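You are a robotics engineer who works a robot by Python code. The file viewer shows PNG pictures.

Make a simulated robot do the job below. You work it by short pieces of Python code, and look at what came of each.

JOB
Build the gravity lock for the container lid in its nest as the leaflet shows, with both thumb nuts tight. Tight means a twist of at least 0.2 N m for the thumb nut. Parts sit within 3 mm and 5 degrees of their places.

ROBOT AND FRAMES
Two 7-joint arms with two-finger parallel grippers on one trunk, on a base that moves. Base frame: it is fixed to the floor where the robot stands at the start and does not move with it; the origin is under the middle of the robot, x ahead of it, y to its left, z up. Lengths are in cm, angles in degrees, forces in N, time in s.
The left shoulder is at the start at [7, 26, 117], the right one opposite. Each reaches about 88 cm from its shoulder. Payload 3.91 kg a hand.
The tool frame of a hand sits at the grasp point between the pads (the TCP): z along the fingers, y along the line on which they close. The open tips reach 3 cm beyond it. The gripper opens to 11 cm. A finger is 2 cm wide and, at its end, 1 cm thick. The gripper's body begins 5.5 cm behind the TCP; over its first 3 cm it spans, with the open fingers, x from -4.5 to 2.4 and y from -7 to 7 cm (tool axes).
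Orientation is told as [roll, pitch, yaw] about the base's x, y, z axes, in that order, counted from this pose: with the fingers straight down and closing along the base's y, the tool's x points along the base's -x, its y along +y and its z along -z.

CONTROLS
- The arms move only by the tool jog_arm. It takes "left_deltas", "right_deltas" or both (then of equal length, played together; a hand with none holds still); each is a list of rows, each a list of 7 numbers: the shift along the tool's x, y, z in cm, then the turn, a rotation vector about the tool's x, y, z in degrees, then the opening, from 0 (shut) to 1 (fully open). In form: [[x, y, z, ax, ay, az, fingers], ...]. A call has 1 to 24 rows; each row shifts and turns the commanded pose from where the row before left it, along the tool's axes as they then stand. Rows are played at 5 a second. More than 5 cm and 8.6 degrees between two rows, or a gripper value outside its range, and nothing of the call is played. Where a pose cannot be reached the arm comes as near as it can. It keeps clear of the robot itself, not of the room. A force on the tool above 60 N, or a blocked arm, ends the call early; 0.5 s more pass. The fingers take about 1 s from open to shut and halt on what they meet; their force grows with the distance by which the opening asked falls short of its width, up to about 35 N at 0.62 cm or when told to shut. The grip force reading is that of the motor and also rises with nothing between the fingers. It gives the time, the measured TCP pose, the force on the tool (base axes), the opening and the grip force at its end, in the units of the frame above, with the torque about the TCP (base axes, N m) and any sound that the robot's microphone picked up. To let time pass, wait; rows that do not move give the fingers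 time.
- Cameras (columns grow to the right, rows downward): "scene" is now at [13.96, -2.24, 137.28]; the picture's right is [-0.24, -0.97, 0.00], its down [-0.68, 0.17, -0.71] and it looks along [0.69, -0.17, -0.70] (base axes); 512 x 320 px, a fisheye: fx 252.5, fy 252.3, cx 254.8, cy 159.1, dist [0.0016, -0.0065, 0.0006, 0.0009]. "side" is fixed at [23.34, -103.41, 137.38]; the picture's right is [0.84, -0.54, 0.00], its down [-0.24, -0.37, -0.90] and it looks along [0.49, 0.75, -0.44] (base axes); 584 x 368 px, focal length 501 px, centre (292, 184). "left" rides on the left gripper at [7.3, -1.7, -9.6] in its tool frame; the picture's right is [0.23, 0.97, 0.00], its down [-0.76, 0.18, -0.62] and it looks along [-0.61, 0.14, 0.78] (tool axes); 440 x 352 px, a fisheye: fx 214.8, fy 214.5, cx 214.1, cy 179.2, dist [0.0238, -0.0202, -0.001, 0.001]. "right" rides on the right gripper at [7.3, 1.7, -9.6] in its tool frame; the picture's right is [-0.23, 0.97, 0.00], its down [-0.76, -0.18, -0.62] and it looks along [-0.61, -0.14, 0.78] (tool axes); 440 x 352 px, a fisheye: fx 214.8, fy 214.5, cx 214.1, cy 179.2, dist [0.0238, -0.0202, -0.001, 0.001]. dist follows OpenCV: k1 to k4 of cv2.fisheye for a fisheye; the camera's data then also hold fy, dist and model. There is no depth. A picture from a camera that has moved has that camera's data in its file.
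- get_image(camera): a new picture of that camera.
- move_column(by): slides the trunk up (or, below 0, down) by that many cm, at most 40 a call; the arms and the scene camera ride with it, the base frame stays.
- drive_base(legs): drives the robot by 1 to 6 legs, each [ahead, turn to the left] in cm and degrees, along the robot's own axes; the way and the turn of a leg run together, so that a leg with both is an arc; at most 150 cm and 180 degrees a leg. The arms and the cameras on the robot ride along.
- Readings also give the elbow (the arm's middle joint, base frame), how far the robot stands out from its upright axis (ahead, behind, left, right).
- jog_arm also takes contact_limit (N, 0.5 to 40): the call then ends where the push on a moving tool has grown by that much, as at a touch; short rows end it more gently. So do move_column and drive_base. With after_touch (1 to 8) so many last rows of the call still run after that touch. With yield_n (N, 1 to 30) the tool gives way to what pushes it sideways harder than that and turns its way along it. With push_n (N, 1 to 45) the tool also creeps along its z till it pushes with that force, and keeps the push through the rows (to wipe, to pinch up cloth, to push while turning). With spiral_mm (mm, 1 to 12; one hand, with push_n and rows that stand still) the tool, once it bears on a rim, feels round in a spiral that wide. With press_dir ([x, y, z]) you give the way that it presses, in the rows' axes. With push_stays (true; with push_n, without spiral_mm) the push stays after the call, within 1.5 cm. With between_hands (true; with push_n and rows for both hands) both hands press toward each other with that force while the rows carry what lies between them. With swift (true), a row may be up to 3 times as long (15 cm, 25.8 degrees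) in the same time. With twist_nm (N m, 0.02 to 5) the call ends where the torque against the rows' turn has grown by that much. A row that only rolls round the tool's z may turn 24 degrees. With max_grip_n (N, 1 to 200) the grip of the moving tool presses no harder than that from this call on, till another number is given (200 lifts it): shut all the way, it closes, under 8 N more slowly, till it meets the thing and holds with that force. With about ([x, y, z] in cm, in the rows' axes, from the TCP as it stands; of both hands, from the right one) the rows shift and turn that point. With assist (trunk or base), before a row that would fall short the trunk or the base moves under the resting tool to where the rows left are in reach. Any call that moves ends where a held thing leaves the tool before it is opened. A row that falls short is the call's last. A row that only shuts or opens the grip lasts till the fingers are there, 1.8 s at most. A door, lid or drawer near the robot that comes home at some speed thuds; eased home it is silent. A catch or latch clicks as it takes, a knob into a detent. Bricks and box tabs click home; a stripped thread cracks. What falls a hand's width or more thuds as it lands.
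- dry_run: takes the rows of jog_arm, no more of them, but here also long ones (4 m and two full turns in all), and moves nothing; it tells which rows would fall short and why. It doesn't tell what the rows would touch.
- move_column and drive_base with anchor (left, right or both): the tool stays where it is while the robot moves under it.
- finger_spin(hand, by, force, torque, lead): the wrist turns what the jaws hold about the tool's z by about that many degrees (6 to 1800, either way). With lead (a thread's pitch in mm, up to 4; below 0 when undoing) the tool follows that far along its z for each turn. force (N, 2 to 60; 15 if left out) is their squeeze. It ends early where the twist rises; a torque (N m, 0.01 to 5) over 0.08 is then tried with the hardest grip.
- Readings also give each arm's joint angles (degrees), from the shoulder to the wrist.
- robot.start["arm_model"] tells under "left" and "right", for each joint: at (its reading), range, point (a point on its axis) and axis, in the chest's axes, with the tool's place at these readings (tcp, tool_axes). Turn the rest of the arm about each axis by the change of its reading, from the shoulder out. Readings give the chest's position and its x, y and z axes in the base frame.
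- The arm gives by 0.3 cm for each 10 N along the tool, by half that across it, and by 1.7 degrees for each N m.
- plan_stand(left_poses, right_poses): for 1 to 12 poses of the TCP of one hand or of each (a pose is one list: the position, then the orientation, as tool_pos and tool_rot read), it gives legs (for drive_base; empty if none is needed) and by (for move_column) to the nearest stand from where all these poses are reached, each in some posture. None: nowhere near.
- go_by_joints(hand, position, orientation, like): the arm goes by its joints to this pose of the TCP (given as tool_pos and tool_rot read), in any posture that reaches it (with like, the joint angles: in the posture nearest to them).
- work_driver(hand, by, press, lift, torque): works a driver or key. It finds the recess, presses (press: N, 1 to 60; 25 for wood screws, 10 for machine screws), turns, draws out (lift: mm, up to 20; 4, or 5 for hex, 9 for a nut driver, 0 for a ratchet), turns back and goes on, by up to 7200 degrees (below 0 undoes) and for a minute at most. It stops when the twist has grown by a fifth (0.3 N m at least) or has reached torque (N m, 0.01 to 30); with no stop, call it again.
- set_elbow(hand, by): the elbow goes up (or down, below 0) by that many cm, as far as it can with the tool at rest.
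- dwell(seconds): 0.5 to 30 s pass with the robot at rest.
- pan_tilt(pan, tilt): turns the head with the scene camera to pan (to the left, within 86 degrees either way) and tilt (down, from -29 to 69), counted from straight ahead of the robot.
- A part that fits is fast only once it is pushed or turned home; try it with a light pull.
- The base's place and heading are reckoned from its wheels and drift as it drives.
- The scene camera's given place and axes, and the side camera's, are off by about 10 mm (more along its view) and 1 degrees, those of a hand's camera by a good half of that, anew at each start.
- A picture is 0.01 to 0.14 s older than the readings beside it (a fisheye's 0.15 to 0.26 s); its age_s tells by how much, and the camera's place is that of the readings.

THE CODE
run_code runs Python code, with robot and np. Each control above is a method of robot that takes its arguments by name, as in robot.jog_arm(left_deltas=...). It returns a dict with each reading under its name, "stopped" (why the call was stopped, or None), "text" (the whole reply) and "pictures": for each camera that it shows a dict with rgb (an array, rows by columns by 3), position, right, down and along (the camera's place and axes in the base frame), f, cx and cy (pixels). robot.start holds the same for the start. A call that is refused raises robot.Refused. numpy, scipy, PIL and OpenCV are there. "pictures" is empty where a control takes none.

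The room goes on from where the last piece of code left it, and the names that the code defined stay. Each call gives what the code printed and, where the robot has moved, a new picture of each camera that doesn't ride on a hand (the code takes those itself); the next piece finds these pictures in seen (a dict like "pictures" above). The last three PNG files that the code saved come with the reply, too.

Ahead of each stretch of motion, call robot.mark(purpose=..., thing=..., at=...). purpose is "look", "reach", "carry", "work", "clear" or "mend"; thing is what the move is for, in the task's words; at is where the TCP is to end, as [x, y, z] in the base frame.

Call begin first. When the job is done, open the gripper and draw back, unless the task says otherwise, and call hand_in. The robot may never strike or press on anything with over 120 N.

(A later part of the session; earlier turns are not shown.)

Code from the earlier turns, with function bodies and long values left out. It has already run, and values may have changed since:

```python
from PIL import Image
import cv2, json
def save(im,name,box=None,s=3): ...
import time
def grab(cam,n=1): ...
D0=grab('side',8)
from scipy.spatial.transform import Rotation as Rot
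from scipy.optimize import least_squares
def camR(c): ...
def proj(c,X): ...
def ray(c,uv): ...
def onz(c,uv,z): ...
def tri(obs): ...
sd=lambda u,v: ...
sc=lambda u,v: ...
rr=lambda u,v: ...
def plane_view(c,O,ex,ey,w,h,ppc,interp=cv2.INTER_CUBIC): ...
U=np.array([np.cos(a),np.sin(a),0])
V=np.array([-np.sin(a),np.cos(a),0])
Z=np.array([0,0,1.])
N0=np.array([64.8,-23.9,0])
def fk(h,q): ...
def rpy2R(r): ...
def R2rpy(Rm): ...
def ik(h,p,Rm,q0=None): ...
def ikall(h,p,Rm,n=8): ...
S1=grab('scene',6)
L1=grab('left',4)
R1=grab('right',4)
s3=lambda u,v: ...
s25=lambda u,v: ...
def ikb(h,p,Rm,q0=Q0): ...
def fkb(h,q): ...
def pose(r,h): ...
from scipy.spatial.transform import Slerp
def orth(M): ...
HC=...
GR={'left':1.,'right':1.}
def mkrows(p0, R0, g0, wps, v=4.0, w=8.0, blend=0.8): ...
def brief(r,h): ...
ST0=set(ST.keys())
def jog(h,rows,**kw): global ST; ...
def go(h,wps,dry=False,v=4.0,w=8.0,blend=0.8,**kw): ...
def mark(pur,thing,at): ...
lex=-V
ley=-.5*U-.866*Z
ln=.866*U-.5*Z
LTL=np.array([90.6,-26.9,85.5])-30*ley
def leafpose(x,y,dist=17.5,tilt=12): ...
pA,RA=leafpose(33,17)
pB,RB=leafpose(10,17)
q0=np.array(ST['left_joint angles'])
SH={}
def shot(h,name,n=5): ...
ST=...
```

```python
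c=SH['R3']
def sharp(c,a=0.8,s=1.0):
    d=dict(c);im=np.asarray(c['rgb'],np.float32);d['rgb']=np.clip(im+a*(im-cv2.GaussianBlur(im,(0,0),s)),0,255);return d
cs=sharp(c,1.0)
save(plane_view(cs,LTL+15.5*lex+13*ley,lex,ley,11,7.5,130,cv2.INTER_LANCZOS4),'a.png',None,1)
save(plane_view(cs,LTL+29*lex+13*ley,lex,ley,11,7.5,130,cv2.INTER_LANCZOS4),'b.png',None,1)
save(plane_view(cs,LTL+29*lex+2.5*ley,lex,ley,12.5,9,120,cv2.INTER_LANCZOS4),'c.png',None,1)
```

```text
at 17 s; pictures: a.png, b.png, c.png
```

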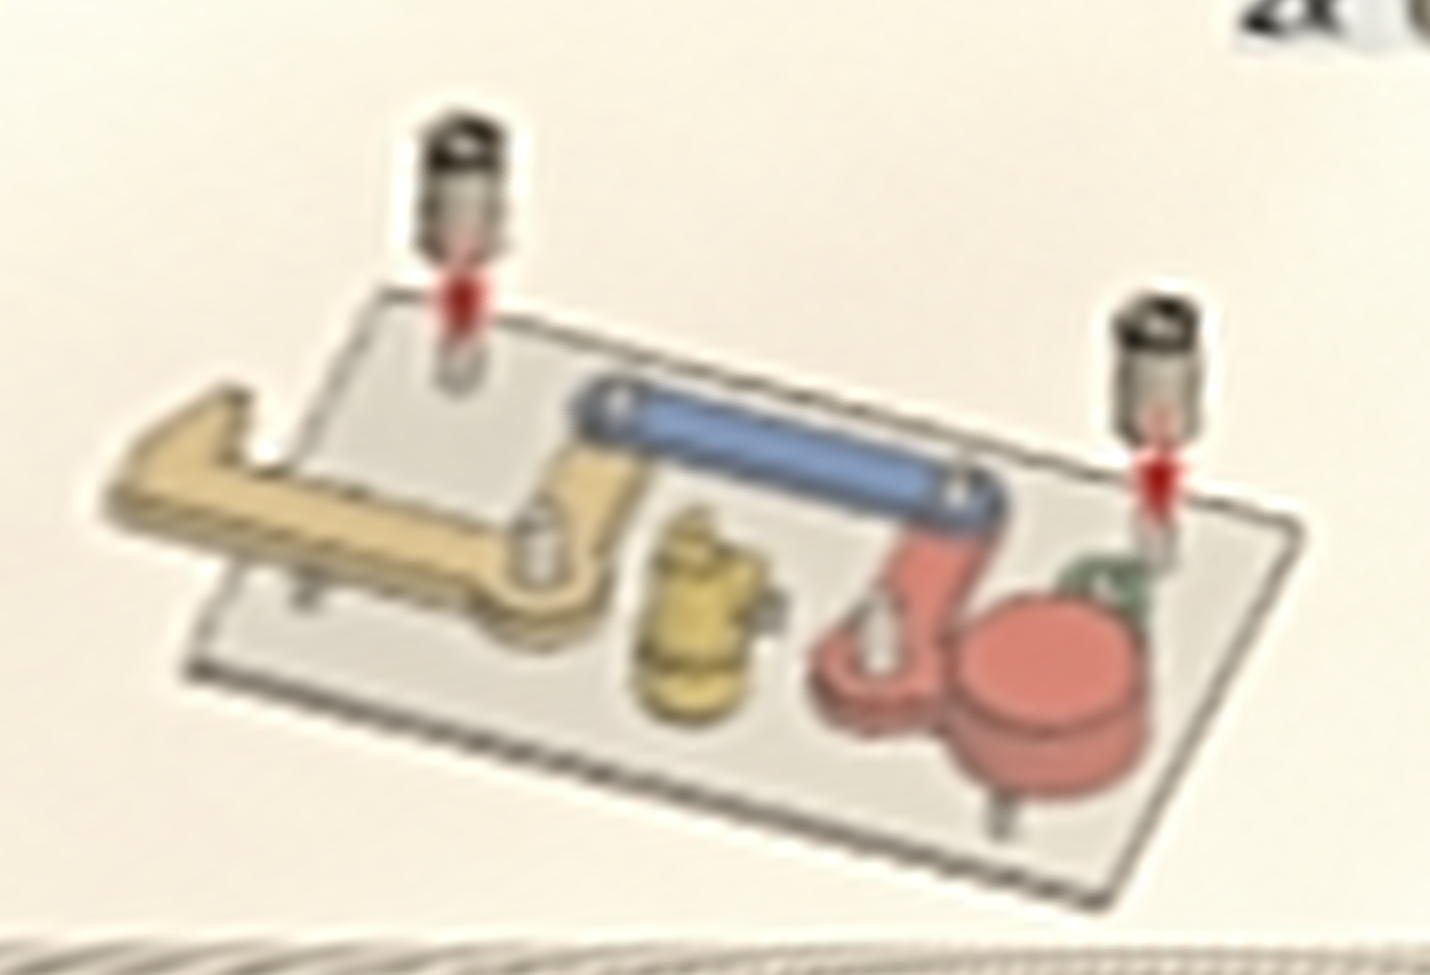

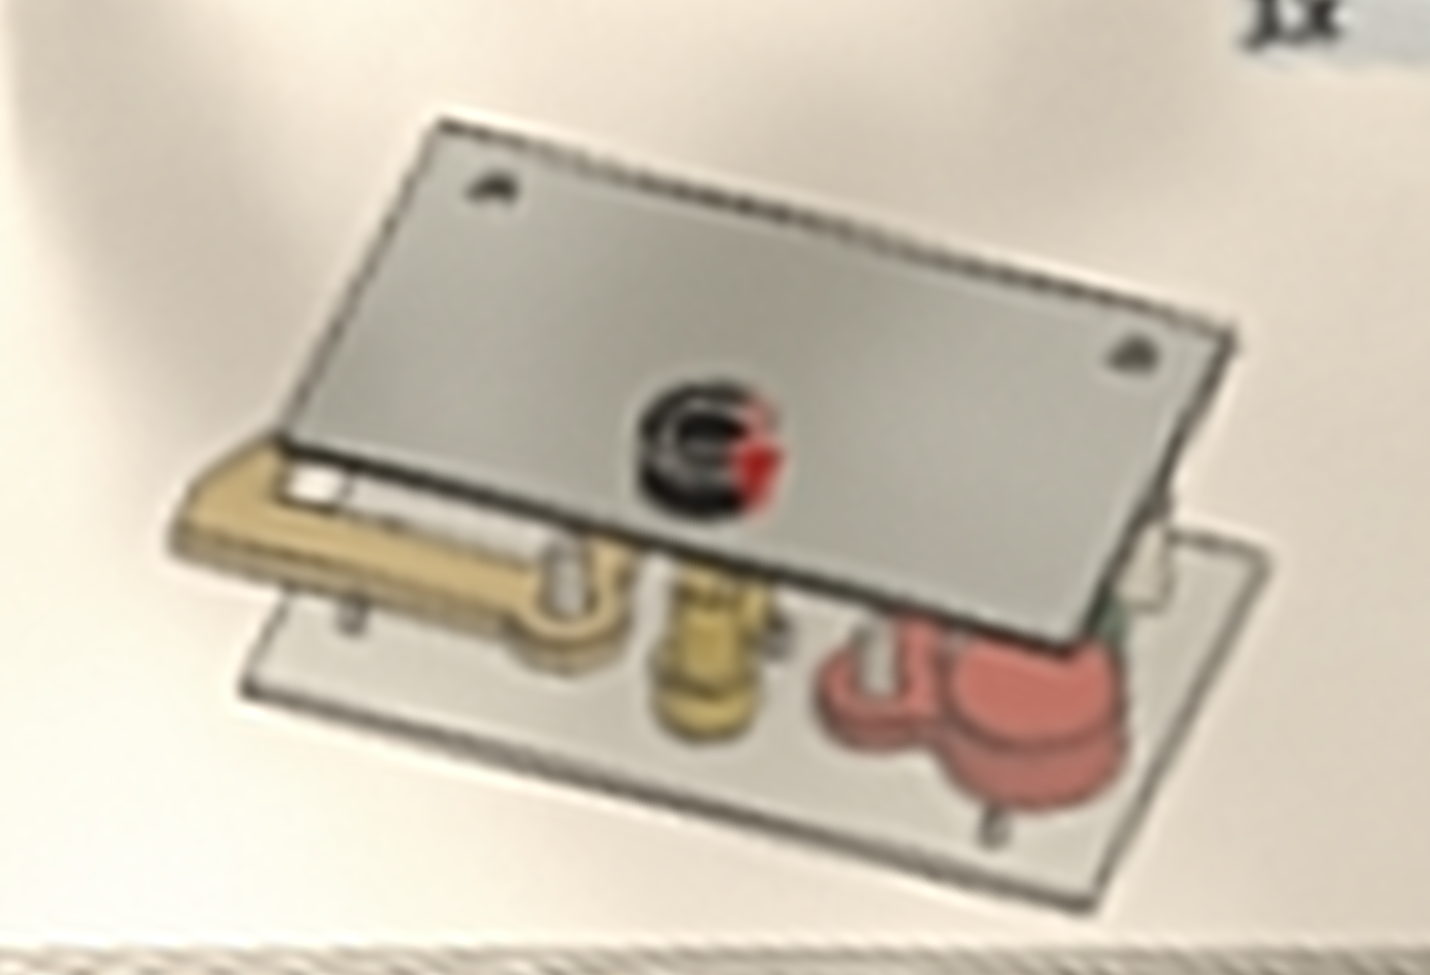

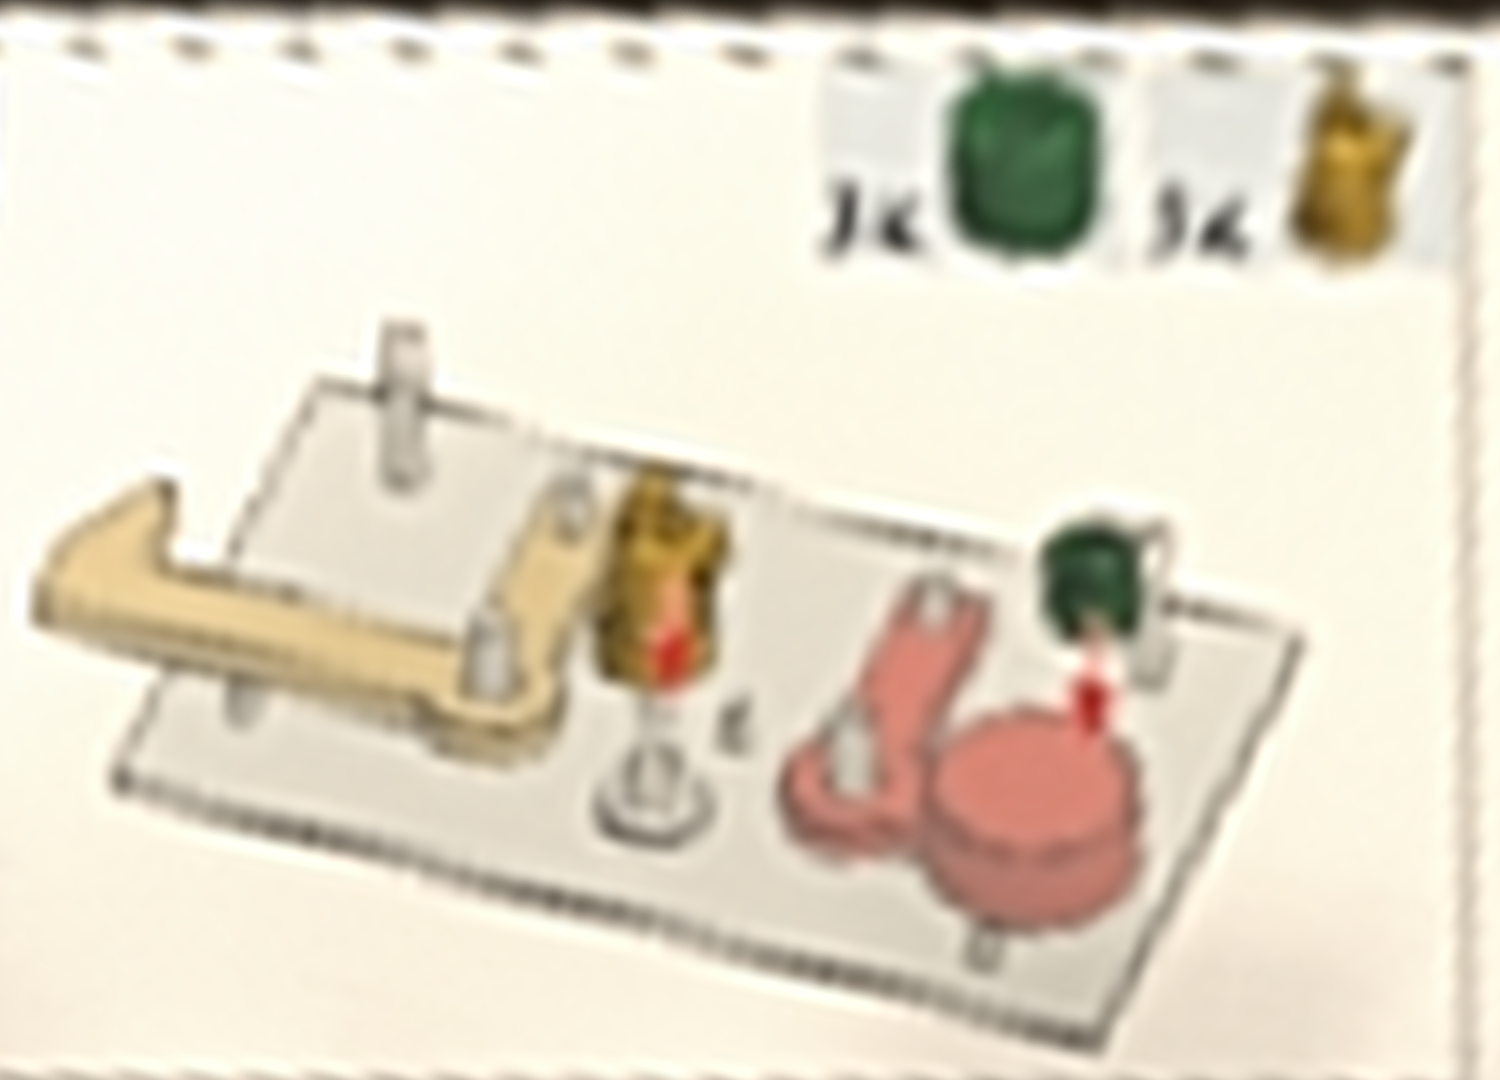

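```python
YB=5.4
def Ry(y): return rpy2R([0,0,y+YB])
def W(u,v,z): return N0+u*U+v*V+z*Z
def uvz(X):
    X=np.asarray(X)-N0;return np.stack([X@U,X@V,X@Z],-1)
pw=W(-2.5,-30,104)
mark('reach','spacer',pw)
wps=[(W(17,-34,107),rpy2R([0,-25,YB+60]),0.8),(W(7,-32,106),rpy2R([0,-8,YB+120]),0.6),(pw,Ry(179.9),0.4)]
go('right',wps,dry=True)
go('right',wps,w=8.5);print(pw)
c=shot('right','R4');save(c,'a.png',None,3)
pm=W(3,37,108);q1,e=ikb('left',pm,Ry(-120));print(q1,e)
q0=np.array(ST['left_joint angles'])
for s in np.linspace(0,1,9):
    p,Rm,pts=fkb('left',q0+(q1-q0)*s);print(p,R2rpy(Rm).round(0),pts[3].round(0))
```

```text
11 every row is in reach
t 21.8 right pos [65.02, -53.66, 103.71] rot [0.4, 0.2, -174.5] F [-0.1, 0.8, 0.4] T [0.02, 0.0, -0.02] w 4.31 gf 0.1 q [134.8, 39.5, -129.7, 121.1, -66.2, 24.0, -13.9] chest z 117.03 stopped: None
    right joints allow a turn about the tool's z of : [180.0, -160.0]
[ 65.134 -54.002 104.   ]
[ 135.   37. -134.   99.  -72.   32.   21.] 0.0
[ 54.218  18.472 114.05 ] [ 0. -0.  7.] [ 30.  23. 144.]
[ 48.515  27.166 113.337] [-9. -7.  9.] [ 20.  29. 139.]
[ 45.194  30.236 107.873] [-20. -13.   6.] [ 14.  33. 131.]
[ 46.349  27.974 101.278] [-29. -20.  -3.] [ 15.  35. 123.]
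[50.69  22.033 96.874] [-32. -29. -20.] [ 20.  36. 116.]
[55.548 15.072 95.676] [-25. -37. -45.] [ 29.  35. 115.]
[59.35  10.05  96.962] [-11. -35. -76.] [ 37.  32. 119.]
[ 62.201   9.231 100.455] [  -1.  -21. -100.] [ 41.  28. 127.]
[ 64.128  13.183 107.565] [  -1.    0. -115.] [ 41.  22. 138.]
at 22 s; pictures: scene, side, a.png
```

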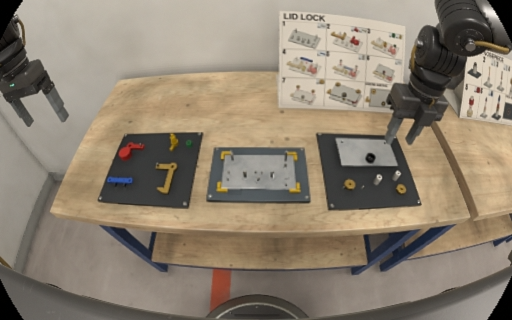

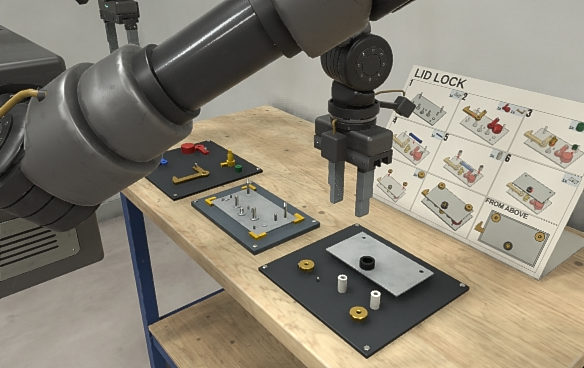

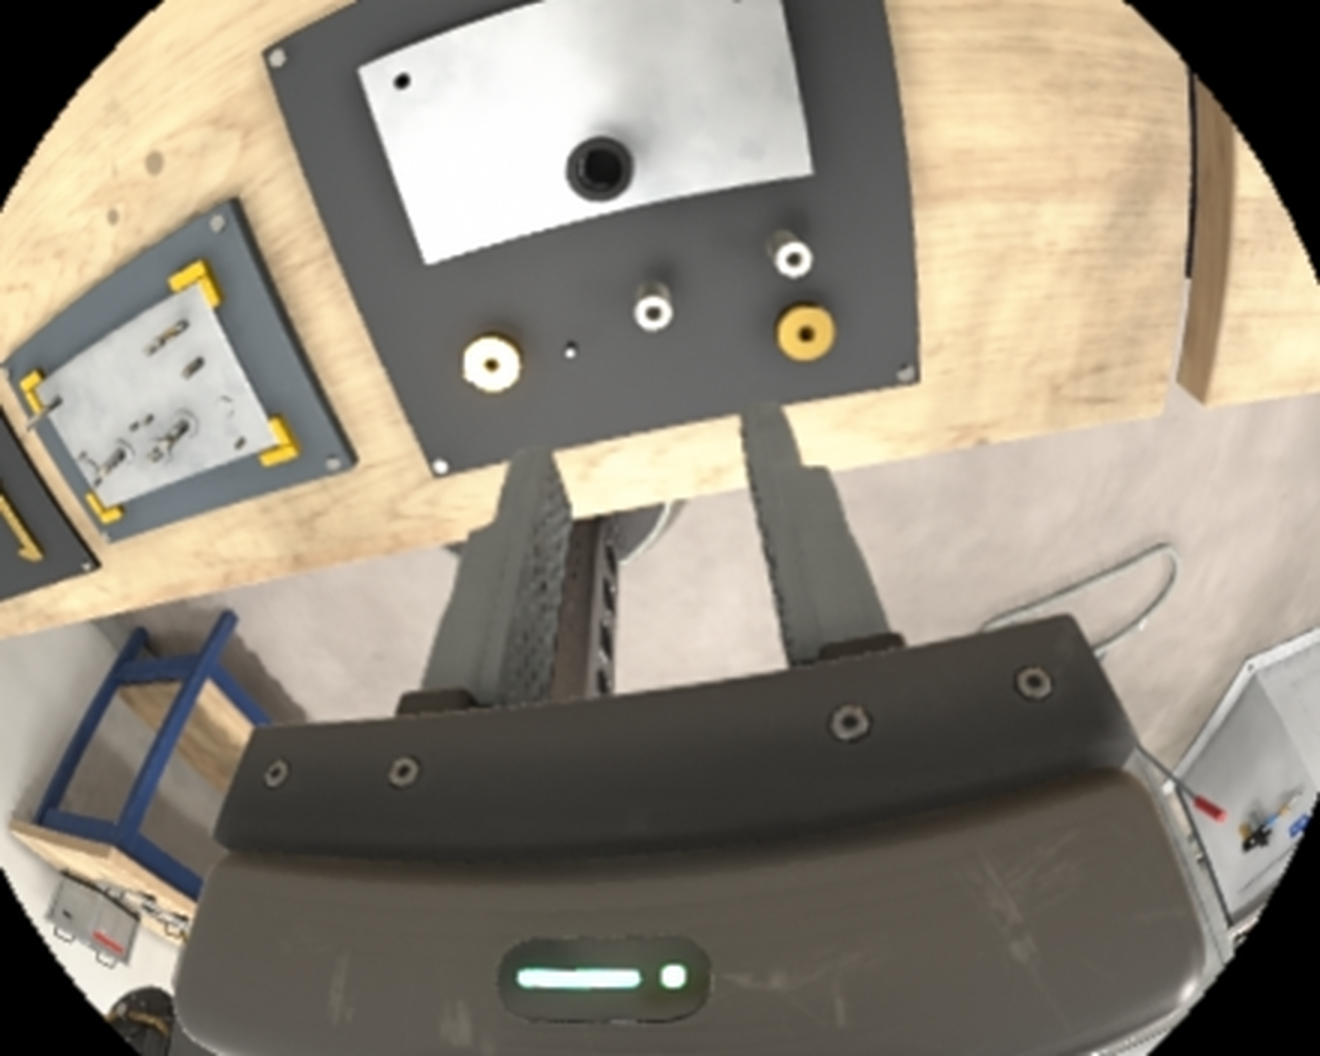

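```python
CMD={}
def adv(p,Rm,rows):
    for r in rows:
        p=p+Rm@np.array(r[:3]);Rm=Rm@Rot.from_rotvec(np.radians(r[3:6])).as_matrix()
    return p,Rm
def go(h,wps,dry=False,v=4.0,w=8.4,blend=0.8,base='cmd',**kw):
    p,Rm=CMD[h] if (base=='cmd' and h in CMD) else pose(ST,h)
    rows=mkrows(p,Rm,GR[h],wps,v,w,blend)
    if dry:
        if len(rows)>24: rows=mkrows(p,Rm,GR[h],[x[:3] for x in wps],v*2.5,w*2.5,blend/2.5)
        print(len(rows),robot.dry_run(**{h+'_deltas':rows})['text']);return rows
    r=jog(h,rows,**kw)
    CMD[h]=adv(p,Rm,rows);pm,Rmm=pose(r,h)
    print('   uvz',uvz(pm),'meas-cmd',pm-CMD[h][0],np.degrees(Rot.from_matrix(Rmm@CMD[h][1].T).as_rotvec()))
    if r['stopped']: CMD.pop(h)
    return r
mark('reach','red weight',W(3.9,37.4,90.5))
pm=W(0,37,107)
try:
    r=robot.go_by_joints(hand='left',position=[float(x) for x in pm],orientation=[0,0,-90+YB],like=[135,40,-131,108,-72,30,55]);ST=r;brief(r,'left');print(pm)
    CMD['left']=(pm,Ry(-90))
    c=shot('left','L2');save(c,'a.png',None,3)
    go('left',[(W(3.9,37.4,99),Ry(-179.9),0.5)])
    c=shot('left','L3');save(c,'b.png',None,3)
except robot.Refused as e: print(e)
```

```text
t 27.4 left pos [61.38, 13.03, 107.0] rot [0.0, 0.0, -84.8] F [0.3, 0.2, -0.6] T [0.02, -0.03, -0.01] w 11.01 gf 0.1 q [134.3, 42.3, -128.2, 106.1, -75.9, 28.6, 55.0] chest z 117.01 stopped: None
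[ 61.318  12.936 107.   ]
t 30.4 left pos [65.28, 13.58, 98.89] rot [-0.1, 0.0, -174.7] F [-0.2, -0.2, -0.2] T [0.04, 0.03, -0.01] w 5.49 gf 0.0 q [124.1, 39.3, -132.6, 99.6, -66.7, 22.1, -36.4] chest z 116.99 stopped: None
    left joints allow a turn about the tool's z of : [140.0, -210.0]
   uvz [ 4.005 37.268 98.89 ] meas-cmd [ 0.117 -0.121 -0.11 ] [ 0.1    0.009 -0.2  ]
at 30 s; pictures: scene, side, a.png, b.png
```

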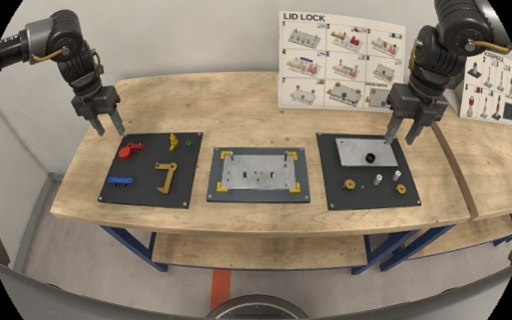

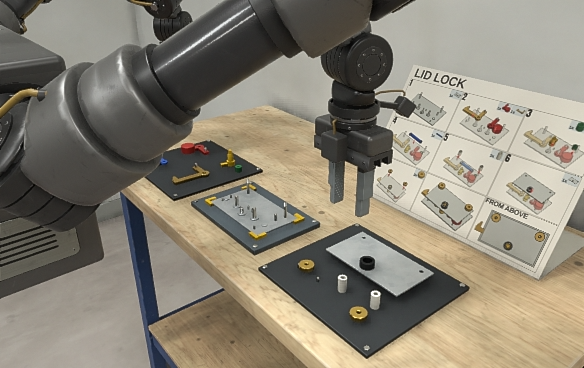

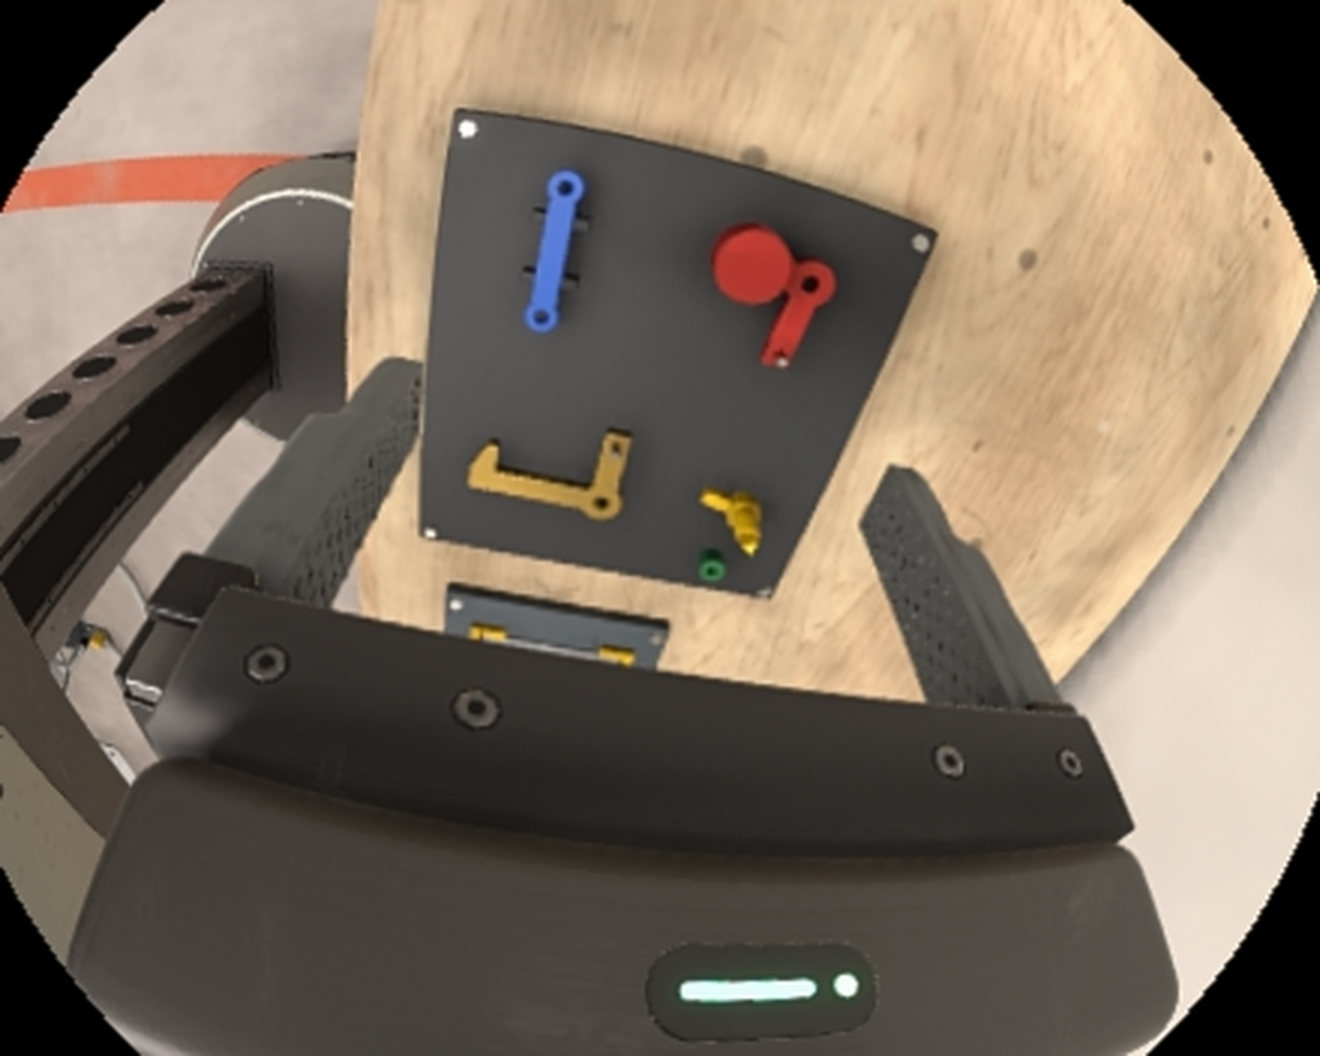

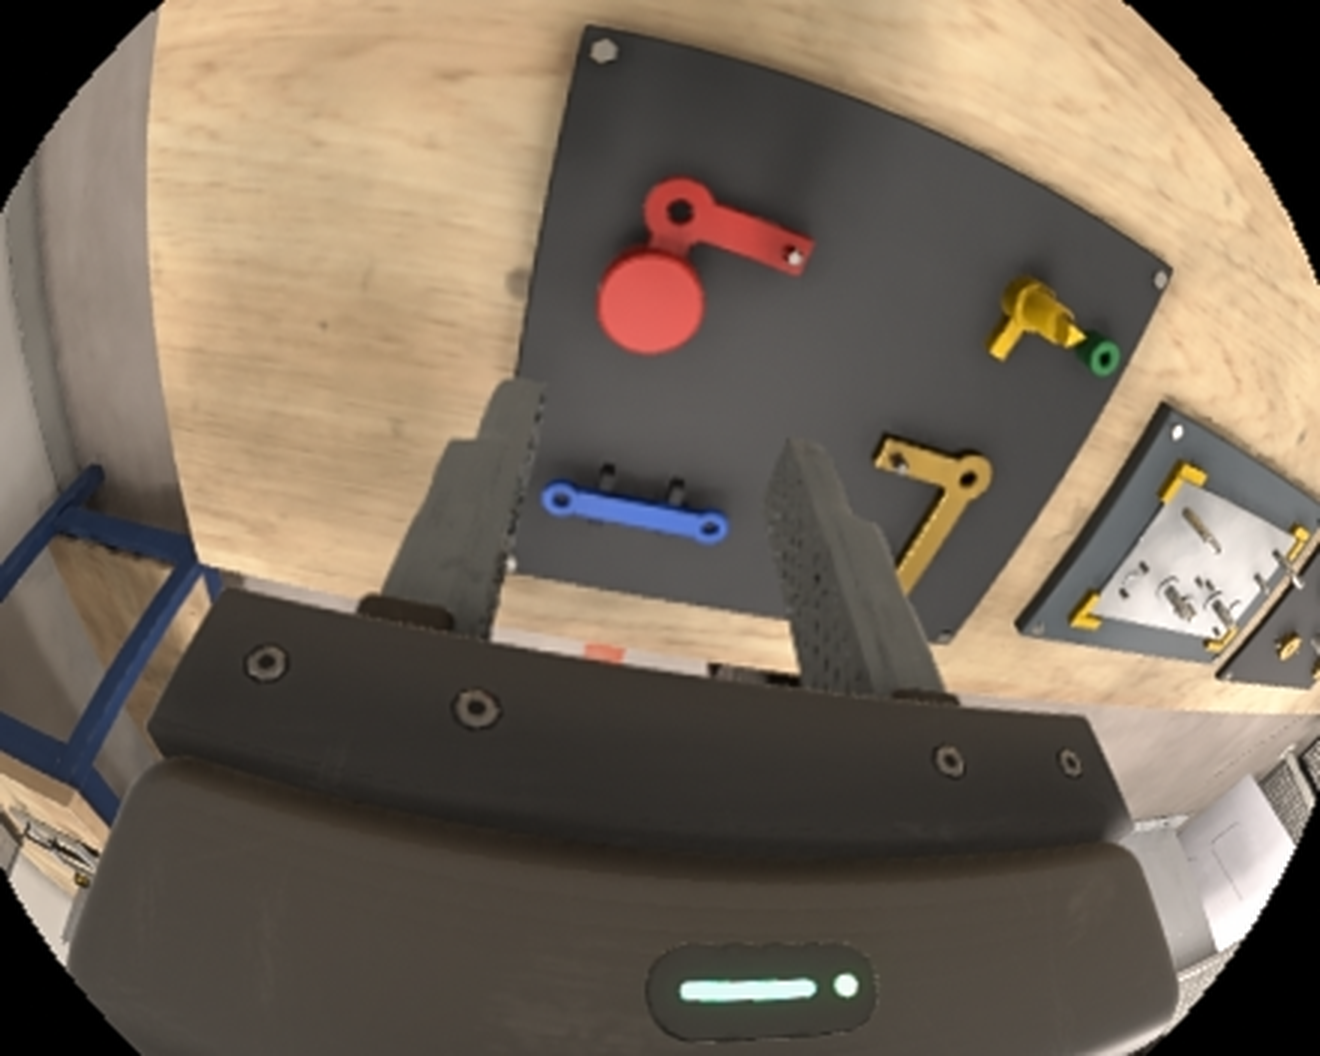

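```python
SH['S1']=S1;SH['D']=D0
for k in ('S1','D'):
    c=SH[k];c['hand']=None;c['given']=(c['position'].copy(),camR(c))
HC0={h:[HC[h][0].copy(),HC[h][1].copy()] for h in HC}
MNT={'left':np.zeros(6),'right':np.zeros(6)};ZT=[85.5]
def rv(x): return cv2.Rodrigues(np.radians(np.asarray(x,float)))[0]
def setcam(c,d=None,mnt=None):
    d=c.get('d',np.zeros(6)) if d is None else d
    if c['hand']:
        m=MNT[c['hand']] if mnt is None else mnt;h=c['hand']
        tR=rv(d[3:])@c['tR'];p=c['tp']+d[:3]+tR@(HC0[h][0]+m[:3]);Rm=tR@rv(m[3:])@HC0[h][1]
    else:
        p=c['given'][0]+d[:3];Rm=rv(d[3:])@orth(c['given'][1])
    c['position']=p;c['right'],c['down'],c['along']=Rm.T
for c in SH.values(): setcam(c)
def shot(h,name,n=5):
    c=grab(h,n);c['hand']=h;c['tp'],c['tR']=pose(ST,h);c['w']=ST[h+'_grip_width'];c['given']=(c['position'].copy(),camR(c));SH[name]=c;setcam(c);return c
OBS={}
def ob(view,s,**kw):
    for k,uv in kw.items(): OBS.setdefault(k,{})[view]=np.array(s(*uv) if callable(s) else (uv[0]/s-.5,uv[1]/s-.5))
ob('L1',2.5,LtFL=(522,142),LtFR=(203,99),LtBR=(201,352),LtBL=(458,404),nFL=(139,126),nBL=(143,286),bL=(476,207),bR=(385,189),hh=(246,233),rh=(423,348),rw=(429,317),gr=(212,318))
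ob('L2',3,LtFL=(467,128),LtFR=(430,533),LtBR=(763,593),LtBL=(920,243),nFL=(455,604),nBL=(657,638),bL=(565,187),bR=(541,317),hh=(601,503),rh=(810,284),rw=(751,267),gr=(712,570),rp=(782,362))
ob('L3',3,LtBL=(603,50),LtBR=(1161,279),LtFL=(511,564),LtFR=(944,636),nBL=(1177,432),nFL=(1037,628),bL=(561,499),bR=(710,527),hh=(968,478),rh=(680,210),rw=(650,305),gr=(1104,359),rp=(794,257))
ob('S1',3,LtFL=(301,595),LtFR=(553,611),LtBR=(597,403),LtBL=(376,407),nFL=(628,588),nBL=(650,447),nFR=(920,592),nBR=(905,448),RtFL=(995,616),RtFR=(1256,605),RtBL=(957,403),RtBR=(1183,411))
ob('R1',2.5,nFR=(934,108),nBR=(926,267),RtFL=(873,78),RtFR=(556,96),RtBL=(867,329),RtBR=(605,367),n1=(827,143),n2=(640,132),s1=(738,163),s2=(656,188),cL=(821,303),cR=(669,323))
ob('R4',3,nFR=(334,463),nBR=(217,223),RtFL=(440,466),RtFR=(906,373),RtBL=(277,57),n1=(491,364),n2=(806,334),s1=(653,313),s2=(793,259),cL=(402,80),LtFR=(86,566))
ob('D',sd,nFL=(342,326),nFR=(579,505),nBR=(816,406),LtFR=(262,300),LtBR=(591,196),RtFL=(620,588),RtBL=(988,420),RtBR=(1410,660),RtFR=(1027,911),n1=(786,576),n2=(995,768),s1=(930,629),s2=(1062,693),cL=(1015,470),cR=(1245,606),gr=(513,187))
PAIRS={}
def trif(cs,uvs):
    A=np.zeros((3,3));b=np.zeros(3);ds=[ray(c,uv)[0] for c,uv in zip(cs,uvs)];ws=np.ones(len(cs))
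    for it in range(2):
        A[:]=0;b[:]=0
        for c,d,w in zip(cs,ds,ws):
            M=(np.eye(3)-np.outer(d,d))*w;A+=M;b+=M@c['position']
        X=np.linalg.solve(A,b);ws=[(c['f']/np.linalg.norm(X-c['position']))**2 for c in cs]
    return X
def ray(c,uv):
    uv=np.atleast_2d(np.asarray(uv,float))
    if c.get('model')=='fisheye':
        a=(uv[:,0]-c['cx'])/c['f'];b=(uv[:,1]-c['cy'])/c['fy'];td=np.hypot(a,b)+1e-12
        if 'lut' not in c:
            t=np.linspace(0,1.5,1501);k=c['dist'];c['lut']=(t*(1+k[0]*t**2+k[1]*t**4+k[2]*t**6+k[3]*t**8),t)
        th=np.interp(td,*c['lut']);s=np.sin(th)/td
        d=np.stack([s*a,s*b,np.cos(th)],1)
    else:
        d=np.stack([(uv[:,0]-c['cx'])/c['f'],(uv[:,1]-c['cy'])/c['f'],np.ones(len(uv))],1)
        d/=np.linalg.norm(d,axis=1)[:,None]
    return d@camR(c).T
EXTRA=[]
def BA(views,sp=0.04,sr=0.06,hands=('left','right'),verbose=True):
    x0=np.r_[np.concatenate([MNT[h] for h in hands]),ZT,np.concatenate([SH[v].get('d',np.zeros(6)) for v in views])];nh=6*len(hands)
    def f(x):
        res=[]
        for i,h in enumerate(hands): MNT[h]=x[6*i:6*i+6].copy();res.append(MNT[h]/np.array([.5,.5,.5,.6,.6,.6]))
        ZT[0]=x[nh]
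        for i,v in enumerate(views):
            c=SH[v];c['d']=x[nh+1+6*i:nh+7+6*i].copy();setcam(c)
            res.append(c['d']/(np.array([sp]*3+[sr]*3) if c['hand'] else 1.5))
        for k,o in OBS.items():
            vs=[v for v in o if v in views]
            if len(vs)<2: continue
            X=trif([SH[v] for v in vs],[o[v] for v in vs]);PT[k]=X
            for v in vs: res.append((proj(SH[v],X)[0]-o[v])/0.35)
        for (a,b),(ua,ub,Wm) in PAIRS.items():
            if a in views and b in views:
                e=(onz(SH[a],ua,ZT[0])-onz(SH[b],ub,ZT[0]))[:,:2];res.append(np.einsum('nij,nj->ni',Wm,e).ravel())
        for fn in EXTRA: res.append(fn())
        return np.concatenate(res)
    s=least_squares(f,x0,loss='soft_l1',f_scale=1.5,max_nfev=12,diff_step=None);f(s.x)
    if verbose:
        sd_=np.sqrt(np.diag(np.linalg.inv(s.jac.T@s.jac)))
        print('rms',np.sqrt(np.mean(s.fun**2)),len(s.fun),'ZT',ZT,sd_[nh])
        for i,h in enumerate(hands): print(h,MNT[h],'sd',sd_[6*i:6*i+6])
        for v in views: print('  ',v,SH[v]['d'])
PT={}
t0=time.time();BA(['L1','L2','L3','R1','R4','S1','D']);print(time.time()-t0)
for k,X in PT.items(): print(k,uvz(X),np.round([np.linalg.norm(proj(SH[v],X)[0]-uv) for v,uv in OBS[k].items()],1))
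```

```text
Traceback (most recent call last):
  File "code17", line 77, in <module>
    t0=time.time();BA(['L1','L2','L3','R1','R4','S1','D']);print(time.time()-t0)
                   ~~^^^^^^^^^^^^^^^^^^^^^^^^^^^^^^^^^^^^^
  File "code17", line 72, in BA
    sd_=np.sqrt(np.diag(np.linalg.inv(s.jac.T@s.jac)))
                        ~~~~~~~~~~~~~^^^^^^^^^^^^^^^
numpy.linalg.LinAlgError: Singular matrix
at 30 s; pictures: none, as the robot has not moved
```

```python
_ls=__import__('scipy.optimize').optimize.least_squares
def least_squares(f,x0,**kw):
    if kw.get('loss')=='soft_l1':
        s=_ls(f,x0,max_nfev=5,x_scale='jac');x0=s.x;kw['x_scale']='jac'
    return _ls(f,x0,**kw)
for h in MNT: MNT[h]=np.zeros(6)
for c in SH.values(): c['d']=np.zeros(6);setcam(c)
ZT[0]=85.5
EXTRA.append(lambda:np.array([(ZT[0]-85.5)/2]))
t0=time.time();BA(['L1','L2','L3','R1','R4','S1','D']);print(time.time()-t0)
def showpts(keys=None):
    for k,X in PT.items():
        if keys is None or k in keys: print(k,uvz(X),np.round([np.linalg.norm(proj(SH[v],X)[0]-uv) for v,uv in OBS[k].items()],1))
showpts()
```

```text
rms 0.8974897867242994 233 ZT [np.float64(85.5)] 2.0
left [ 0.141 -0.415  0.321 -0.302 -0.733 -0.373] sd [0.099 0.074 0.4   0.109 0.145 0.185]
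right [ 0.638  0.022 -0.366  0.35  -0.459 -0.012] sd [0.139 0.09  0.393 0.126 0.224 0.119]
   L1 [-0.049  0.014 -0.009  0.009  0.058  0.015]
   L2 [ 0.022 -0.428  0.005 -0.083 -0.026  0.007]
   L3 [ 0.024  0.049  0.002  0.033 -0.006 -0.018]
   R1 [-0.004  0.004  0.011  0.01   0.     0.012]
   R4 [-0.001  0.004 -0.009  0.013  0.005 -0.012]
   S1 [-0.476 -0.689 -0.293  0.702  0.001 -0.286]
   D [-0.829 -0.676 -0.337 -0.063  0.375  0.049]
5.361639738082886
LtFL [-9.444 41.001 85.603] [0.5 0.6 0.8 0.3]
LtFR [-9.416 17.103 85.652] [0.5 0.3 0.1 0.1 0.2 0.3]
LtBR [12.624 16.992 85.676] [0.1 0.2 0.2 0.3 0.1]
LtBL [12.64  41.046 85.686] [0.3 0.4 0.2 0.2]
nFL [-7.445 11.313 85.957] [0.3 0.3 0.2 0.4 0.5]
nBL [ 6.682 11.269 86.034] [0.2 0.6 0.5 0.5]
bL [-4.389 39.155 86.663] [0.2 0.2 0.1]
bR [-4.375 32.738 86.656] [0.1 0.1 0.1]
hh [ 0.671 22.084 86.151] [0.1 0.1 0. ]
rh [ 7.851 37.328 86.023] [0.1 0.1 0. ]
rw [ 4.571 37.541 86.987] [0.4 0.2 0.2]
gr [ 8.262 19.079 86.788] [0.1 0.1 0.2 0.4]
rp [ 7.516 33.401 87.164] [0.2 0.1]
nFR [ -7.454 -11.018  85.967] [0.2 0.3 0.4 0.2]
nBR [  6.865 -11.004  85.992] [0.4 0.2 0.3 0.5]
RtFL [ -9.415 -16.83   85.558] [0.2 0.1 0.3 0.3]
RtFR [ -9.421 -41.218  85.604] [0.5 0.2 0.1 0.1]
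RtBL [ 12.964 -16.765  85.513] [0.1 0.6 0.1 0.4]
RtBR [ 12.931 -41.212  85.568] [0.2 0.2 0.1]
n1 [ -4.269 -21.962  86.715] [0.3 0.1 0.1]
n2 [ -6.02  -36.14   86.751] [0.2 0.1 0.2]
s1 [ -3.287 -29.732  88.029] [0.1 0.  0.1]
s2 [ -2.111 -35.775  88.03 ] [0.1 0.1 0. ]
cL [  9.067 -22.438  86.926] [0.3 0.1 0.1]
cR [  9.028 -35.702  86.92 ] [0. 0.]
at 30 s; pictures: none, as the robot has not moved
```

```python
for k,c in SH.items():
    if c['hand']: print(k,c['tR'].T@(c['given'][0]-c['tp']),np.degrees(Rot.from_matrix(c['tR'].T@orth(c['given'][1])@HC0[c['hand']][1].T).as_rotvec()),c['age_s'])
for i in range(3):
    c=grab('left');print(c['position'],c['along'],c['age_s'])
def top(c,u1,v1,du,dv,z,ppc,interp=cv2.INTER_CUBIC): return plane_view(c,W(u1,v1,z),-V,-U,dv,du,ppc,interp)
PPC=10;WU,WV=45,58
def woodtop(v):
    c=SH[v];im=np.asarray(c['rgb'],np.float32);r,g,b=im[...,0],im[...,1],im[...,2]
    m=((r>120)&(g/(r+1)>.76)&(g/(r+1)<.96)&(b/(r+1)>.52)&(b/(r+1)<.83)).astype(np.uint8)
    m=cv2.morphologyEx(m,cv2.MORPH_CLOSE,np.ones((3,3),np.uint8));m=cv2.erode(m,np.ones((5,5),np.uint8),borderValue=0)
    d=dict(c);d['rgb']=np.dstack([np.log((g+b)/2+1)*40,m*255.,m*0.]).astype(np.float32)
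    t=top(d,WU,WV,60,116,ZT[0],PPC);mk=(t[...,1]>250).astype(np.float32)
    G=lambda x,s:cv2.GaussianBlur(x,(0,0),s)
    hp=G(t[...,0]*mk,1.2)/(G(mk,1.2)+1e-6)-G(t[...,0]*mk,6)/(G(mk,6)+1e-6)
    return (hp*mk).astype(np.float32),mk
def match(a,b,T,hw=20,sr=7,step=25,thr=.7):
    A,ma=T[a];B,mb=T[b];ua=[];ub=[];Ws=[]
    for i in range(hw+sr,A.shape[0]-hw-sr,step):
        for j in range(hw+sr,A.shape[1]-hw-sr,step):
            if ma[i-hw:i+hw,j-hw:j+hw].mean()<.97 or mb[i-hw:i+hw,j-hw:j+hw].mean()<.97: continue
            Rr=cv2.matchTemplate(B[i-hw-sr:i+hw+sr,j-hw-sr:j+hw+sr],A[i-hw:i+hw,j-hw:j+hw],cv2.TM_CCOEFF_NORMED)
            y,x=np.unravel_index(Rr.argmax(),Rr.shape)
            if Rr[y,x]<thr or min(x,y)<1 or max(x,y)>2*sr-1: continue
            g=np.array([Rr[y+1,x]-Rr[y-1,x],Rr[y,x+1]-Rr[y,x-1]])/2;hxy=(Rr[y+1,x+1]+Rr[y-1,x-1]-Rr[y+1,x-1]-Rr[y-1,x+1])/4
            H=-np.array([[Rr[y+1,x]+Rr[y-1,x]-2*Rr[y,x],hxy],[hxy,Rr[y,x+1]+Rr[y,x-1]-2*Rr[y,x]]],float)
            ev,E=np.linalg.eigh(H)
            if ev[0]<.01: continue
            o=np.linalg.solve(H,g)+[y-sr,x-sr]
            Xa=W(WU-i/PPC,WV-j/PPC,ZT[0]);Xb=W(WU-(i+o[0])/PPC,WV-(j+o[1])/PPC,ZT[0])
            sg=np.sqrt((1-Rr[y,x])/ev*0.08+0.04)/PPC
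            ua.append(proj(SH[a],Xa)[0]);ub.append(proj(SH[b],Xb)[0]);Ws.append(np.diag(1/sg)@E.T@np.array([U[:2],V[:2]]))
    if len(ua)>2: PAIRS[(a,b)]=(np.array(ua),np.array(ub),np.array(Ws))
    return len(ua)
ZT[0]=85.0
VW=['L1','L2','L3','R1','R2','R4','S1','D']
for it in range(2):
    T={v:woodtop(v) for v in VW}
    print([(a,b,match(a,b,T)) for a,b in [('L1','L2'),('L2','L3'),('L1','L3'),('R1','R4'),('R1','R2'),('R1','D'),('R4','D'),('R2','D'),('L1','S1'),('R1','S1'),('S1','D'),('L1','D')]])
    BA(VW,sp=.1,sr=.15)
showpts()
```

```text
L1 [ 7.074 -1.537 -9.413] [ 0.08  -0.005  0.074] 0.239
R1 [ 7.214  1.666 -9.72 ] [-0.03   0.028 -0.018] 0.221
R2 [ 7.283  1.639 -9.548] [ 0.052 -0.089 -0.02 ] 0.228
R3 [ 7.266  1.863 -9.535] [-0.005 -0.101 -0.031] 0.234
R4 [ 7.347  1.635 -9.633] [-0.064 -0.183 -0.004] 0.209
L2 [ 7.145 -1.388 -9.36 ] [ 0.102 -0.158 -0.026] 0.243
L3 [ 7.369 -1.723 -9.497] [-0.045 -0.037 -0.043] 0.218
[ 72.46  15.96 108.39] [-0.591 -0.197 -0.783] 0.218
[ 72.46  15.96 108.39] [-0.591 -0.197 -0.783] 0.218
[ 72.46  15.96 108.39] [-0.591 -0.197 -0.783] 0.218
[('L1', 'L2', 80), ('L2', 'L3', 17), ('L1', 'L3', 50), ('R1', 'R4', 48), ('R1', 'R2', 17), ('R1', 'D', 156), ('R4', 'D', 23), ('R2', 'D', 0), ('L1', 'S1', 118), ('R1', 'S1', 177), ('S1', 'D', 226), ('L1', 'D', 45)]
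rms 0.7779379036411507 2153 ZT [np.float64(84.9543252851371)] 0.21832949240842942
left [ 0.019 -0.31  -0.199 -0.047 -0.438 -0.467] sd [0.089 0.07  0.219 0.1   0.124 0.116]
right [ 0.781  0.038 -0.474  0.372 -0.691 -0.131] sd [0.075 0.081 0.209 0.103 0.102 0.118]
   L1 [-0.057  0.002  0.047 -0.005  0.077 -0.037]
   L2 [-0.001 -0.379 -0.124 -0.637 -0.137  0.015]
   L3 [ 0.103  0.014  0.066  0.119 -0.138  0.052]
   R1 [ 0.01   0.063  0.016 -0.07  -0.042 -0.019]
   R2 [-0.044  0.006  0.01  -0.005 -0.041  0.112]
   R4 [ 0.005  0.073 -0.033  0.005 -0.035 -0.06 ]
   S1 [-0.195 -1.396 -0.079  1.031  0.093  0.014]
   D [-0.565 -0.385 -0.251 -0.152  0.301  0.11 ]
[('L1', 'L2', 78), ('L2', 'L3', 16), ('L1', 'L3', 51), ('R1', 'R4', 49), ('R1', 'R2', 83), ('R1', 'D', 163), ('R4', 'D', 24), ('R2', 'D', 77), ('L1', 'S1', 145), ('R1', 'S1', 184), ('S1', 'D', 223), ('L1', 'D', 101)]
rms 0.75669727995621 2627 ZT [np.float64(85.0021064269228)] 0.2074758160727668
left [ 0.004 -0.305 -0.257 -0.041 -0.422 -0.422] sd [0.088 0.07  0.21  0.094 0.125 0.115]
right [ 0.78   0.063 -0.446  0.412 -0.692 -0.157] sd [0.073 0.078 0.198 0.091 0.092 0.114]
   L1 [-0.058 -0.006  0.059 -0.036  0.133 -0.035]
   L2 [-0.009 -0.368 -0.127 -0.714 -0.1    0.001]
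   L3 [ 0.099 -0.003  0.057  0.053 -0.084  0.064]
   R1 [ 0.022  0.039  0.049 -0.009  0.005 -0.035]
   R2 [-0.022  0.044 -0.081 -0.102 -0.071  0.082]
   R4 [-0.016  0.086  0.015 -0.018 -0.018 -0.08 ]
   S1 [-0.156 -1.437 -0.03   1.043  0.135  0.023]
   D [-0.526 -0.355 -0.212 -0.151  0.331  0.115]
LtFL [-9.507 40.879 85.957] [0.5 0.4 0.6 0.2]
LtFR [-9.432 16.804 85.977] [0.6 0.6 0.6 0.3 0.3 0.4]
LtBR [12.689 16.752 85.999] [0.3 0.3 0.6 0.4 0.6]
LtBL [12.71  40.986 85.9  ] [0.4 0.4 0.3 0. ]
nFL [-7.459 10.979 86.295] [0.6 0.5 0.7 0.7 0.5]
nBL [ 6.746 10.961 86.354] [0.1 0.5 0.2 0.3]
bL [-4.435 39.045 87.054] [0.1 0.1 0.1]
bR [-4.415 32.585 87.007] [0.1 0.2 0.2]
hh [ 0.673 21.825 86.439] [0.3 0.1 0.2]
rh [ 7.861 37.215 86.296] [0.1 0.3 0.2]
rw [ 4.553 37.433 87.336] [0.4 0.2 0.4]
gr [ 8.307 18.818 87.092] [0.2 0.2 0.1 0.1]
rp [ 7.526 33.233 87.41 ] [0.2 0.2]
nFR [ -7.408 -11.194  86.359] [0.4 0.2 0.3 0.4]
nBR [  6.818 -11.146  86.377] [0.6 0.1 0.4 0.6]
RtFL [ -9.35  -16.958  85.95 ] [0.3 0.5 0.5 0.2]
RtFR [ -9.319 -41.153  85.963] [0.3 0.3 0.3 0.3]
RtBL [ 12.875 -16.853  85.908] [0.2 0.8 0.2 0.4]
RtBR [ 12.902 -41.122  85.941] [0.3 0.4 0.2]
n1 [ -4.22  -21.98   87.014] [0.5 0.2 0.2]
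n2 [ -5.943 -36.089  87.067] [0.4 0.2 0.3]
s1 [ -3.228 -29.706  88.322] [0.6 0.2 0.3]
s2 [ -2.048 -35.715  88.329] [0.6 0.3 0.3]
cL [  9.04  -22.455  87.261] [0.5 0.2 0.2]
cR [  8.937 -35.69   87.357] [0.1 0.1]
at 30 s; pictures: none, as the robot has not moved
```

```python
ST=robot.dwell(seconds=0.5);brief(ST,'left');brief(ST,'right')
def shift(a,b,box):
    f=lambda c:cv2.cvtColor(np.asarray(c['rgb'],np.float32),cv2.COLOR_RGB2GRAY)[box[1]:box[3],box[0]:box[2]]
    M=np.eye(2,3,dtype=np.float32);cc,M=cv2.findTransformECC(f(a),f(b),M,cv2.MOTION_TRANSLATION,(3,100,1e-6),None,3);return M[:,2]
c=shot('left','L3b');print(shift(SH['L3'],c,(180,40,290,125)),shift(SH['L3'],c,(310,80,400,160)),c['given'][0],SH['L3']['given'][0])
c=shot('right','R4b');print(shift(SH['R4'],c,(140,40,290,130)),c['given'][0],SH['R4']['given'][0])
```

```text
t 30.9 left pos [65.29, 13.58, 98.9] rot [-0.1, 0.0, -174.6] F [0.3, 0.6, 0.1] T [-0.02, 0.0, -0.01] w 5.49 gf 0.0 q [124.1, 39.3, -132.6, 99.6, -66.7, 22.1, -36.3] chest z 116.99 stopped: None
    left_mean force : [0.27, 0.03, 0.08]
    right_mean force : [-0.25, 0.05, -0.39]
t 30.9 right pos [65.04, -53.66, 103.7] rot [0.3, 0.2, -174.5] F [0.8, -0.1, 0.7] T [0.01, -0.01, 0.03] w 4.31 gf 0.1 q [134.8, 39.6, -129.7, 121.1, -66.1, 23.9, -13.9] chest z 116.99 stopped: None
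    left_mean force : [0.27, 0.03, 0.08]
    right_mean force : [-0.25, 0.05, -0.39]
[-0.18  -0.239] [-0.246 -0.253] [ 72.45  15.98 108.4 ] [ 72.46  15.96 108.39]
[0.145 0.198] [ 72.4  -54.55 113.45] [ 72.45 -54.52 113.38]
at 31 s; pictures: scene, side
```

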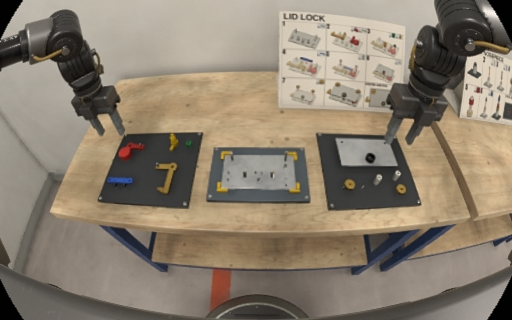

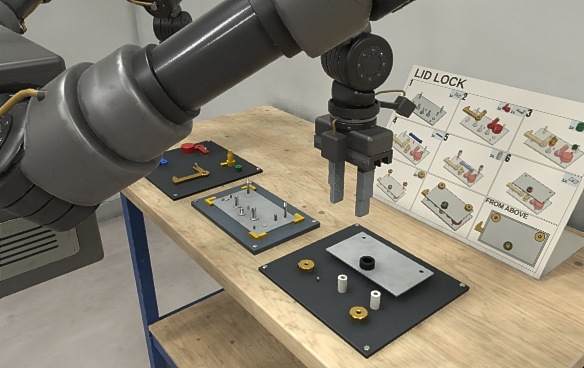

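```python
from PIL import ImageDraw
def toolcam(c):
    d=dict(c);h=c['hand'];m=MNT[h];d['position']=HC0[h][0]+m[:3];d['right'],d['down'],d['along']=(rv(m[3:])@HC0[h][1]).T;return d
def zoom(c,box,s,pts=(),lines=(),gam=1.0,ticks=10):
    im=np.asarray(c['rgb'],np.float32);im=255*(im/255)**gam
    I=Image.fromarray(im.astype(np.uint8)).crop(box);I=I.resize((I.width*s,I.height*s),Image.BICUBIC);D=ImageDraw.Draw(I)
    f=lambda p:((p[0]+.5-box[0])*s,(p[1]+.5-box[1])*s)
    if ticks:
        for x in range(-(-box[0]//ticks)*ticks,box[2],ticks): X=f((x,0))[0];D.line([X,0,X,6],fill='cyan');D.text((X+2,6),str(x),fill='cyan')
        for y in range(-(-box[1]//ticks)*ticks,box[3],ticks): Y=f((0,y))[1];D.line([0,Y,6,Y],fill='cyan');D.text((8,Y-5),str(y),fill='cyan')
    for p in pts:
        x,y=f(p);D.ellipse([x-1.5,y-1.5,x+1.5,y+1.5],fill='magenta')
    for l in lines: D.line([f(p) for p in l],fill=(0,255,0))
    return I
def hcat(Is,name=None):
    I=Image.new('RGB',(sum(i.width for i in Is),max(i.height for i in Is)));x=0
    for i in Is: I.paste(i,(x,0));x+=i.width
    if name: I.save(name)
    return I
def fingerlines(c):
    t=toolcam(c);w=c['w']/2;L=[]
    for s in (-1,1):
        L.append(proj(t,[[1,s*w,z] for z in np.linspace(-3,3,7)]+[[-1,s*w,z] for z in np.linspace(3,-3,7)]));L.append(proj(t,[[1,s*w,3],[1,s*(w+1),3]]))
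    return L
c=SH['L3b'];hcat([zoom(c,(130,115,200,215),10,lines=fingerlines(c),gam=.7),zoom(c,(240,135,310,235),10,lines=fingerlines(c),gam=.7)],'a.png')
c=SH['L2'];hcat([zoom(c,(80,110,150,210),10,lines=fingerlines(c),gam=.7),zoom(c,(275,140,345,240),10,lines=fingerlines(c),gam=.7)],'b.png')
c=SH['R4b'];hcat([zoom(c,(135,135,205,235),10,lines=fingerlines(c),gam=.7),zoom(c,(230,125,300,225),10,lines=fingerlines(c),gam=.7)],'c.png')
```

```text
at 31 s; pictures: a.png, b.png, c.png
```

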